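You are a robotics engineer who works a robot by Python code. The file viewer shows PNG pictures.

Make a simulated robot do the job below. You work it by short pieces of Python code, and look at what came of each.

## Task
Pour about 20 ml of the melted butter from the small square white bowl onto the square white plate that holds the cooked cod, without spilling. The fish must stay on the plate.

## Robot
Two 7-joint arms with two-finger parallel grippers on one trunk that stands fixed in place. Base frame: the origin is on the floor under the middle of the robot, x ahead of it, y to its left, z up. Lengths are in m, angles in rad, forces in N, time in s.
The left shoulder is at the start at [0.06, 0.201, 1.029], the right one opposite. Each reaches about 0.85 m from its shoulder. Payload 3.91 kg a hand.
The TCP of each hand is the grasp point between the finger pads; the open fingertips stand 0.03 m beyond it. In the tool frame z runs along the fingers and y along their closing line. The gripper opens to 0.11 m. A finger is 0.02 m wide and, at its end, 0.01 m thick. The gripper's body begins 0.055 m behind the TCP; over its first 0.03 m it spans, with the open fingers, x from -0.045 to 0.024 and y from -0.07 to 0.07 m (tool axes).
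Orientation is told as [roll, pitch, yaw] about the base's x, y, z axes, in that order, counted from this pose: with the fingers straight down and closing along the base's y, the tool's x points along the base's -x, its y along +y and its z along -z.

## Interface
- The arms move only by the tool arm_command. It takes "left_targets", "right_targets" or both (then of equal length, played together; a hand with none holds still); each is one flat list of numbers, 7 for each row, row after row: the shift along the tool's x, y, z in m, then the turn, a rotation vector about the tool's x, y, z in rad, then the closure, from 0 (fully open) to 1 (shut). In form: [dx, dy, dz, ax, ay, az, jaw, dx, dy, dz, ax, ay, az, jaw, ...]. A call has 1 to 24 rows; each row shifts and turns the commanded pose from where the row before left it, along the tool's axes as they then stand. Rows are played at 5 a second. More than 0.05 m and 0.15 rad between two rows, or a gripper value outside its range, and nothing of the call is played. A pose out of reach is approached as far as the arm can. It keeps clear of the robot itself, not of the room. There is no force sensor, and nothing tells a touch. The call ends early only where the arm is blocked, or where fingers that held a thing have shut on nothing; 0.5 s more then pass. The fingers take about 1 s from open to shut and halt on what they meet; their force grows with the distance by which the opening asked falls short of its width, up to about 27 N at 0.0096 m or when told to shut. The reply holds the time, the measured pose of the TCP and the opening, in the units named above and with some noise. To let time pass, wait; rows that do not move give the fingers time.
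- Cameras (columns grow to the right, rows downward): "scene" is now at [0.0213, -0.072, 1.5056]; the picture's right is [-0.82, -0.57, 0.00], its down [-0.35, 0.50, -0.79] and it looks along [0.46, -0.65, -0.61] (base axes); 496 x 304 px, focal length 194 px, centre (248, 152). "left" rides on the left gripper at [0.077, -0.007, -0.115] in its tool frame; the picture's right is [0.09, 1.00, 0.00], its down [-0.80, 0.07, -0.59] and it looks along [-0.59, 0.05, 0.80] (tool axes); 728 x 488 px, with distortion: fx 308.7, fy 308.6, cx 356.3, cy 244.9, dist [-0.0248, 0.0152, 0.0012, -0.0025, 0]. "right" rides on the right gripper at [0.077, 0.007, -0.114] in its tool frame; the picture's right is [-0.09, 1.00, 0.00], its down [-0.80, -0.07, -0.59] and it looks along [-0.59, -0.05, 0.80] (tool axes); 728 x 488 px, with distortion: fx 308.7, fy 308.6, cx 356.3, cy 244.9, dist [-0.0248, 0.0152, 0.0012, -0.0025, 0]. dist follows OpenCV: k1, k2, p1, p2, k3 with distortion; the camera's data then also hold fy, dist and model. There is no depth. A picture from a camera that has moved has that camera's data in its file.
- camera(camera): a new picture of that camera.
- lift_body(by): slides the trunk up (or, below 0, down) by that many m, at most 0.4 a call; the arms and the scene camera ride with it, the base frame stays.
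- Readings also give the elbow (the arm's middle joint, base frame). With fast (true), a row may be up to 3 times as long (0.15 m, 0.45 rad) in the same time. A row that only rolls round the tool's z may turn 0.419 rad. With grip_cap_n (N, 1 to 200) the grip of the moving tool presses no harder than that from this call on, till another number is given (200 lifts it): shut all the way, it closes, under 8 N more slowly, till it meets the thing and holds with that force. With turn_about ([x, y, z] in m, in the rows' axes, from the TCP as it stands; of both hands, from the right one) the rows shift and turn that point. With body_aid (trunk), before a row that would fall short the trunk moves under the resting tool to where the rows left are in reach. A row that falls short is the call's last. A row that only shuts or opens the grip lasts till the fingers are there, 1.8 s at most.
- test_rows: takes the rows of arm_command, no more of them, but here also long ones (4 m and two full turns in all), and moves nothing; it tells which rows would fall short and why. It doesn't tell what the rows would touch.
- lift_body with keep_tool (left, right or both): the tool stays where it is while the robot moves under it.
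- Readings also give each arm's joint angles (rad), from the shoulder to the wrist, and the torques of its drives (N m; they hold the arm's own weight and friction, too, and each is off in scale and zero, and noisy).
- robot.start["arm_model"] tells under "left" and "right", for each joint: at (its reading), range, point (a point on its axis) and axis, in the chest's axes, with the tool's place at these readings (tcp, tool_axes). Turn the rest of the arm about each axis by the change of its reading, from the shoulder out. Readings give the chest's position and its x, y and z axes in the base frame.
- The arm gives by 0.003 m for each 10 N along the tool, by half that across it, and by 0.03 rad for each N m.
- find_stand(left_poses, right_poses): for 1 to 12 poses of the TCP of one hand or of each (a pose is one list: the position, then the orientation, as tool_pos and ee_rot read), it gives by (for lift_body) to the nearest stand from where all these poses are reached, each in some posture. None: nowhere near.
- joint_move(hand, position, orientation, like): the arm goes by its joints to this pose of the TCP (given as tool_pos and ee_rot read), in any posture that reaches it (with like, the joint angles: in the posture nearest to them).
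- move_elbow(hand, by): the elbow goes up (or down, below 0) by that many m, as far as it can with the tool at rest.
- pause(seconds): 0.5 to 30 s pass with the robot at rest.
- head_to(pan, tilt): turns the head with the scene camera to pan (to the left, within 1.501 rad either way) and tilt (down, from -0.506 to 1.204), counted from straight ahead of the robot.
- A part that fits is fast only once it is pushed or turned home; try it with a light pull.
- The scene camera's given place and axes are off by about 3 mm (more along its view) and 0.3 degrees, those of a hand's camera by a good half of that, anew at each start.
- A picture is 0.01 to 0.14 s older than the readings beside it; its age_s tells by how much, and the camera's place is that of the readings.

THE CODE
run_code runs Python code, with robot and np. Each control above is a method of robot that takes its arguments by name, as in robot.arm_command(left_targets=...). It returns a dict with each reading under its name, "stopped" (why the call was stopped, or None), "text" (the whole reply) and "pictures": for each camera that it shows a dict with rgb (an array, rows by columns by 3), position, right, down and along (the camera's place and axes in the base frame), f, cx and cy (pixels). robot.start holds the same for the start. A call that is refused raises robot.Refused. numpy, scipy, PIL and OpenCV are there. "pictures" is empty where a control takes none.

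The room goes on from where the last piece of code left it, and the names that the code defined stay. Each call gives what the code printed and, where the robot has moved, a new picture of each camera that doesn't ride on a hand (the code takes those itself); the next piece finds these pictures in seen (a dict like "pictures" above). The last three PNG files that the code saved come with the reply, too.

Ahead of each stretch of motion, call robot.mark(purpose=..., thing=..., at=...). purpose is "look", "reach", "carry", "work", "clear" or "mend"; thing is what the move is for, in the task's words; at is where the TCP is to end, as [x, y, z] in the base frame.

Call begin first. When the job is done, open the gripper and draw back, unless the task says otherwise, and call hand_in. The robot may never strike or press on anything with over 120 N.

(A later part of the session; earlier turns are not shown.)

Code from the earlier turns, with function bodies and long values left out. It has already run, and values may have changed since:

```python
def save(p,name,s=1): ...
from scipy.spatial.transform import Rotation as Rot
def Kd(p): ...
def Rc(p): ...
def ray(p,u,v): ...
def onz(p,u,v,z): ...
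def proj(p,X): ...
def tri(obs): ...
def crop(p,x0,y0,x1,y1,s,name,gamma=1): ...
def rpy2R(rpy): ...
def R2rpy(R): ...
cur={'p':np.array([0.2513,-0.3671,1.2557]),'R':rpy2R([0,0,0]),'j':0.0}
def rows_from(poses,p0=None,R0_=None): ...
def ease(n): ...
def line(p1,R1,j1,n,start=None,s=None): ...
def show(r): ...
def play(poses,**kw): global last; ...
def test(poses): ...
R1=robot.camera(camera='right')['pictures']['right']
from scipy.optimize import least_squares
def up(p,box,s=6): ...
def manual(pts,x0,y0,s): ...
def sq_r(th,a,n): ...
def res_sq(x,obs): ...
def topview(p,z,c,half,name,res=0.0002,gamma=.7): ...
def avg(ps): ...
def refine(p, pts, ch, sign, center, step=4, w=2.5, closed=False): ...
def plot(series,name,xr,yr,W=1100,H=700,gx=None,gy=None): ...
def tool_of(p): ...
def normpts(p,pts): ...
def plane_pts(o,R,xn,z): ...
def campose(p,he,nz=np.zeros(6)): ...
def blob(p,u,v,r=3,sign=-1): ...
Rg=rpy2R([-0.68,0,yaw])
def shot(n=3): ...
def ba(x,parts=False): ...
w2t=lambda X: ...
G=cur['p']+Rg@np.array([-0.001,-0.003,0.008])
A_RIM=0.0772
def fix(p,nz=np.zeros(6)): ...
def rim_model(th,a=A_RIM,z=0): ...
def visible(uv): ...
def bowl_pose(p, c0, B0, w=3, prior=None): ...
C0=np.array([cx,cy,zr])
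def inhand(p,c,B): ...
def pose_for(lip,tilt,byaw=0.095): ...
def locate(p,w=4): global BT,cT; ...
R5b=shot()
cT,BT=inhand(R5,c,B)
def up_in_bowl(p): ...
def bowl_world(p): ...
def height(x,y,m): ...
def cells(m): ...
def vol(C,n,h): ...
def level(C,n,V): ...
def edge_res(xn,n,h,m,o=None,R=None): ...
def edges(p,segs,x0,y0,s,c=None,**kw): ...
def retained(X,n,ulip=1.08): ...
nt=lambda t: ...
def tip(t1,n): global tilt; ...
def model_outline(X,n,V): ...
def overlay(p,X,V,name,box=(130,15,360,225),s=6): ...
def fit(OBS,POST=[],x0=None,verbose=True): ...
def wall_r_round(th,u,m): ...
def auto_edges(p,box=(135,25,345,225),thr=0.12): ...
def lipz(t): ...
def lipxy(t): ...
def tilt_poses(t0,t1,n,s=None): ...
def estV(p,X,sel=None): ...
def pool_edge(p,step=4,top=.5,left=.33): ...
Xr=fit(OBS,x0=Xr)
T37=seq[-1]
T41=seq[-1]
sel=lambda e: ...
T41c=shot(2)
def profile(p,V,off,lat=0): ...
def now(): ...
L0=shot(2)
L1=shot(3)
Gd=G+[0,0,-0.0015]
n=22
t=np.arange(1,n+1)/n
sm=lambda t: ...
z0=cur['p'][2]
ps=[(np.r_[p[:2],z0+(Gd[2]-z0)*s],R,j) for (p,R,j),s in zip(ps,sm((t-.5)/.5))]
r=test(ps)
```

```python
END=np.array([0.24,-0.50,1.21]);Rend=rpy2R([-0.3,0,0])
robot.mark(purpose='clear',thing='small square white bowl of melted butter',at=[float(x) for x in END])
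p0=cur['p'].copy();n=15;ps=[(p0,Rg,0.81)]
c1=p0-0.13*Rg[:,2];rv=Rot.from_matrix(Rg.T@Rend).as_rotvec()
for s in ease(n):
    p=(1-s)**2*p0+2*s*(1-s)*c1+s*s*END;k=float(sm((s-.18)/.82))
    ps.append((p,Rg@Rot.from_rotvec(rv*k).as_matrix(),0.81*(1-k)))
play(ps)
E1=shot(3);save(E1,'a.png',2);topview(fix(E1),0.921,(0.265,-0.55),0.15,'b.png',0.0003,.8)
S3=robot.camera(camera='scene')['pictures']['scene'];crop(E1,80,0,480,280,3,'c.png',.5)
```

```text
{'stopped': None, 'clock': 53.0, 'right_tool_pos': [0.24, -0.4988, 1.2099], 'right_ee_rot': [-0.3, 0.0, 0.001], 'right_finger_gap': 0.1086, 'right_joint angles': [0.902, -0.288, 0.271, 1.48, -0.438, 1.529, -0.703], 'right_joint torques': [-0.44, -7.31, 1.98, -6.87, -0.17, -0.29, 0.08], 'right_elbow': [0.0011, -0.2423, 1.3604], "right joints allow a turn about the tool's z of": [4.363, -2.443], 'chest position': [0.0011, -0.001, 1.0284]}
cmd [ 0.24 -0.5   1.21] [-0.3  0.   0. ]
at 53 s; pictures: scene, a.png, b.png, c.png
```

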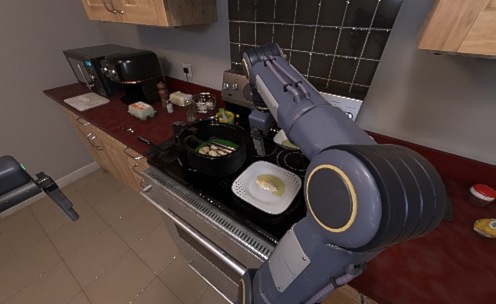

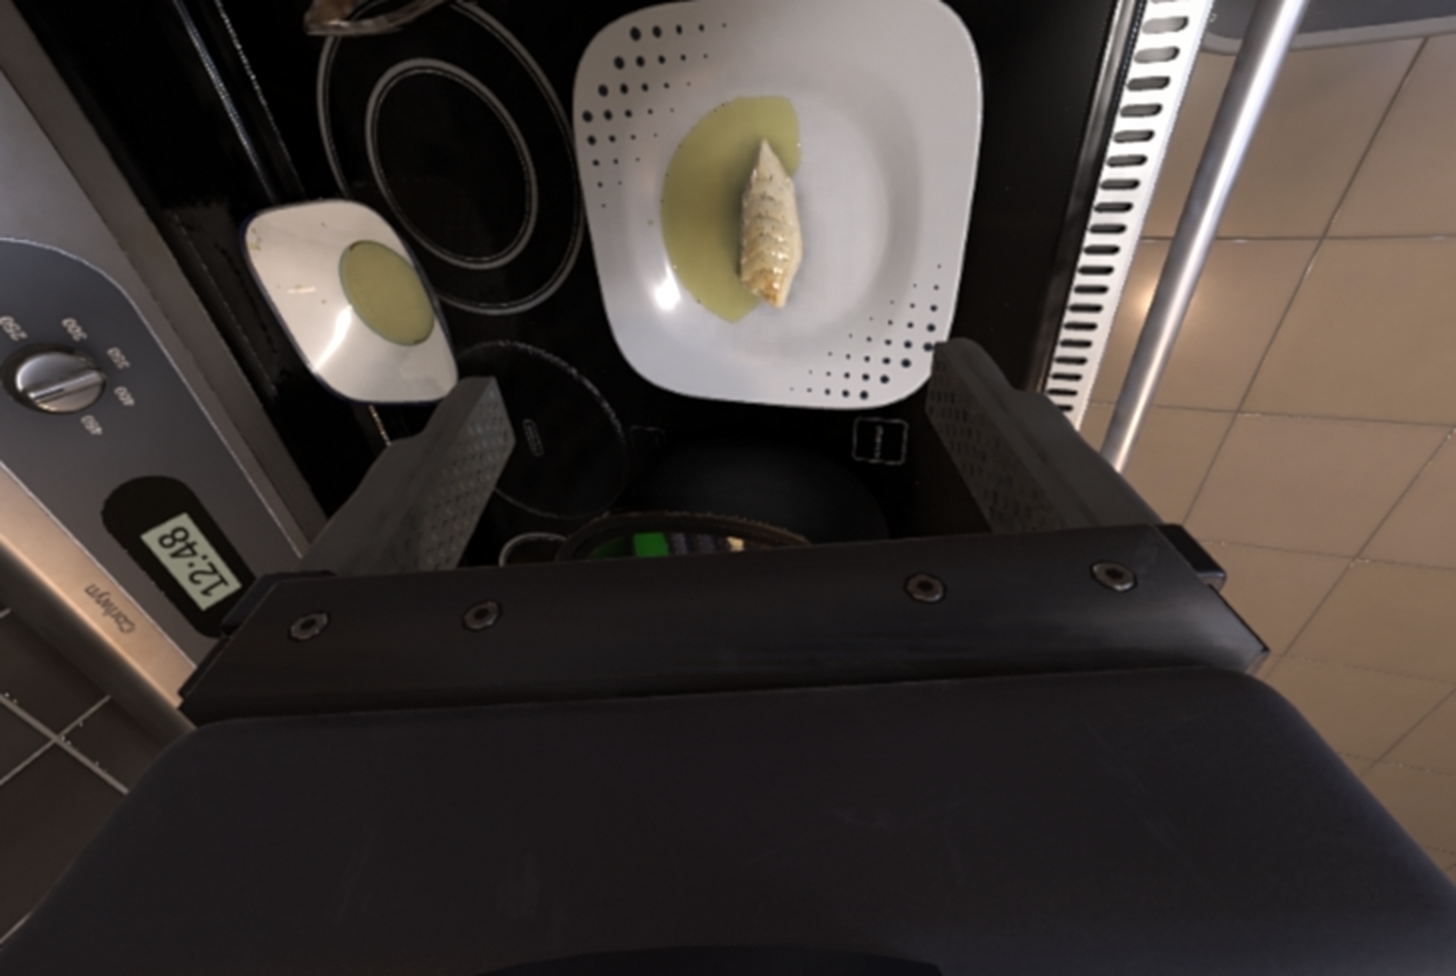

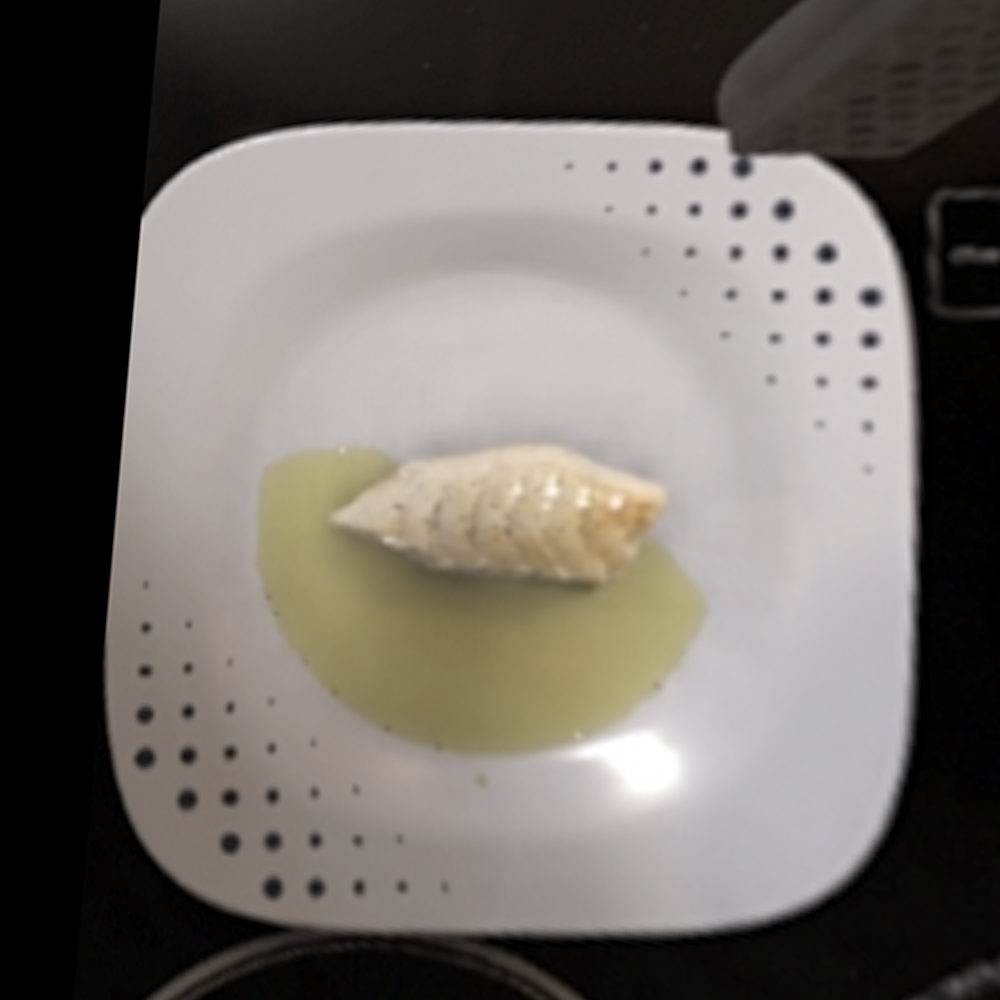

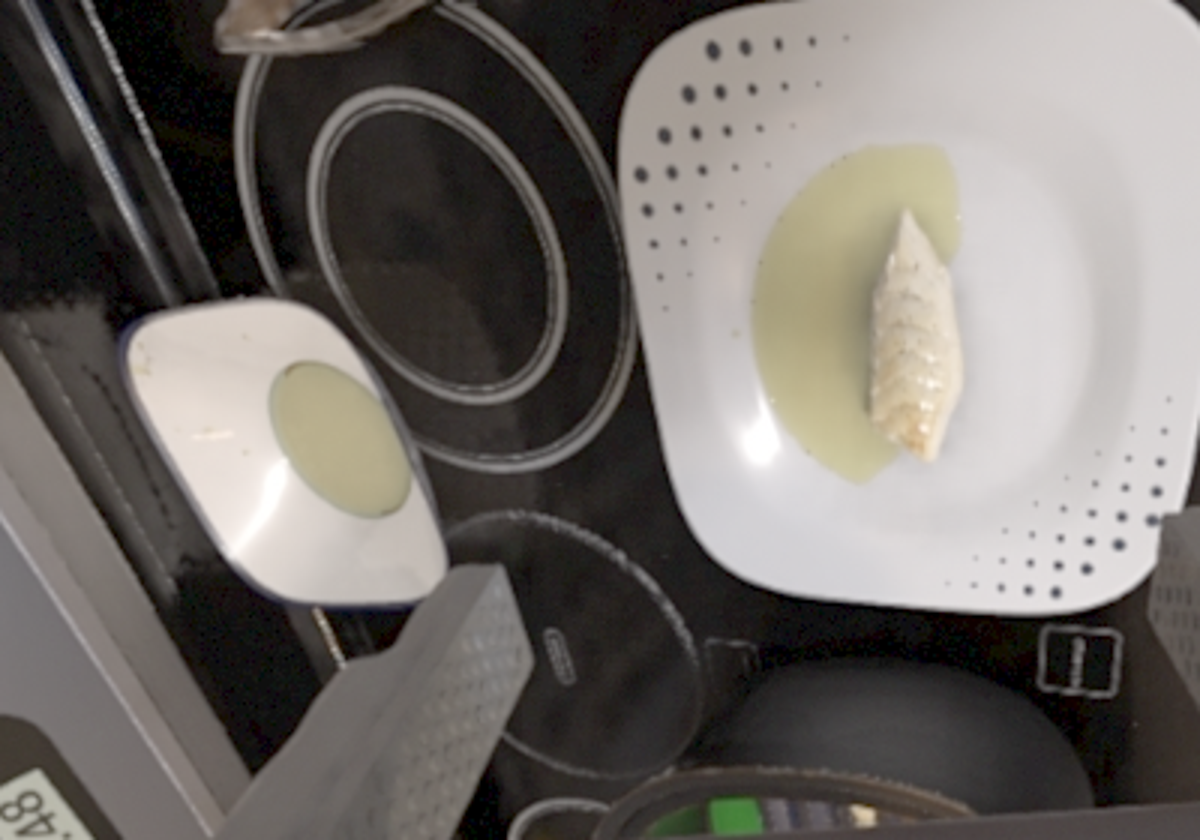

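```python
E2=shot(6)
def settled(p,rad,zl):
    q=fix(p);o=q['position'];R=Rc(q)
    x=np.array([*C0,0.096]);y=np.array([0,0,rad])
    for it in range(3):
        th=np.radians(np.arange(0,360,8.));B=Rot.from_euler('z',x[3]).as_matrix();uv=proj(q,x[:3]+rim_model(th)@B.T)
        e=refine(p,uv,[1,1,0],-1,uv.mean(0),step=2,closed=True,w=4 if it==0 else 2);xn=normpts(p,e)
        def dist(xn,c,z,a,n,ph):
            def F(xn):
                d=plane_pts(o,R,xn,z)[0][:,:2]-c;return np.hypot(*d.T)-sq_r(np.arctan2(d[:,1],d[:,0])-ph,a,n)
            f0=F(xn);return f0/np.hypot(F(xn+[1/308,0,0])-f0,F(xn+[0,1/308,0])-f0)
        x=least_squares(lambda x:dist(xn,x[:2],x[2],A_RIM,4,x[3])-.3,x,loss='soft_l1',f_scale=.3,x_scale=.01).x
    y=np.array([zl,rad])
    for it in range(3):
        uv=proj(q,x[:3]+np.c_[y[1]*np.cos(th),y[1]*np.sin(th),np.full(len(th),y[0])])
        e=refine(p,uv,[1,1,1],1,uv.mean(0),step=2,closed=True,w=3 if it==0 else 2);xn=normpts(p,e)
        f=least_squares(lambda y:dist(xn,x[:2],x[2]+y[0],y[1],2,0),y,loss='soft_l1',f_scale=.3,x_scale=.01);y=f.x
    u,v=uv.mean(0).astype(int);c_=p['rgb'][v-6:v+7,u-6:u+7].reshape(-1,3).mean(0)
    print('bowl',x,'level,radius mm',y*1e3,np.median(np.abs(f.fun)).round(2),'colour',round(2.2*np.log(c_[0]/c_[2]),2));return y*1e3
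a=settled(R1,.0468,-.034);b=settled(E2,.043,-.038)
Am=np.pi*((a[1]+b[1])/2)**2/1000
print('by level',Am*(a[0]-b[0]),'by radius',Am*(a[1]-b[1])/1.0)
crop(E2,115,90,240,210,9,'a.png',.9)
```

```text
bowl [ 0.3097 -0.8716  0.9605  0.0954] level,radius mm [-33.7909  46.9677] 0.1 colour 1.72
bowl [ 0.3125 -0.8752  0.9613  0.0997] level,radius mm [-37.1116  44.2022] 0.2 colour 1.15
by level 21.678347516795764 by radius 18.054348733664327
at 53 s; pictures: a.png
```

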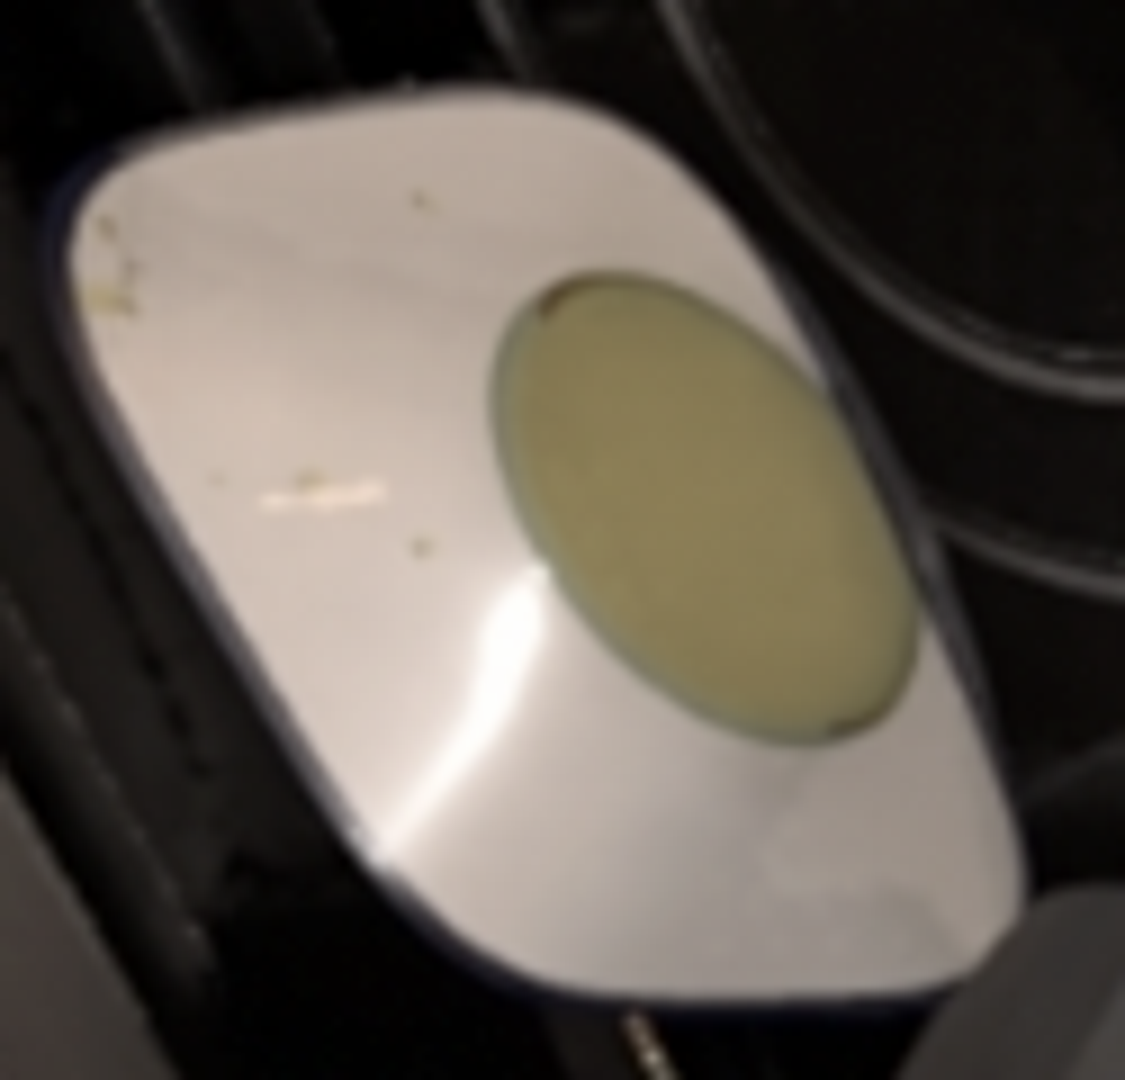

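Request:
hand_in()

```text
Handed in.
```

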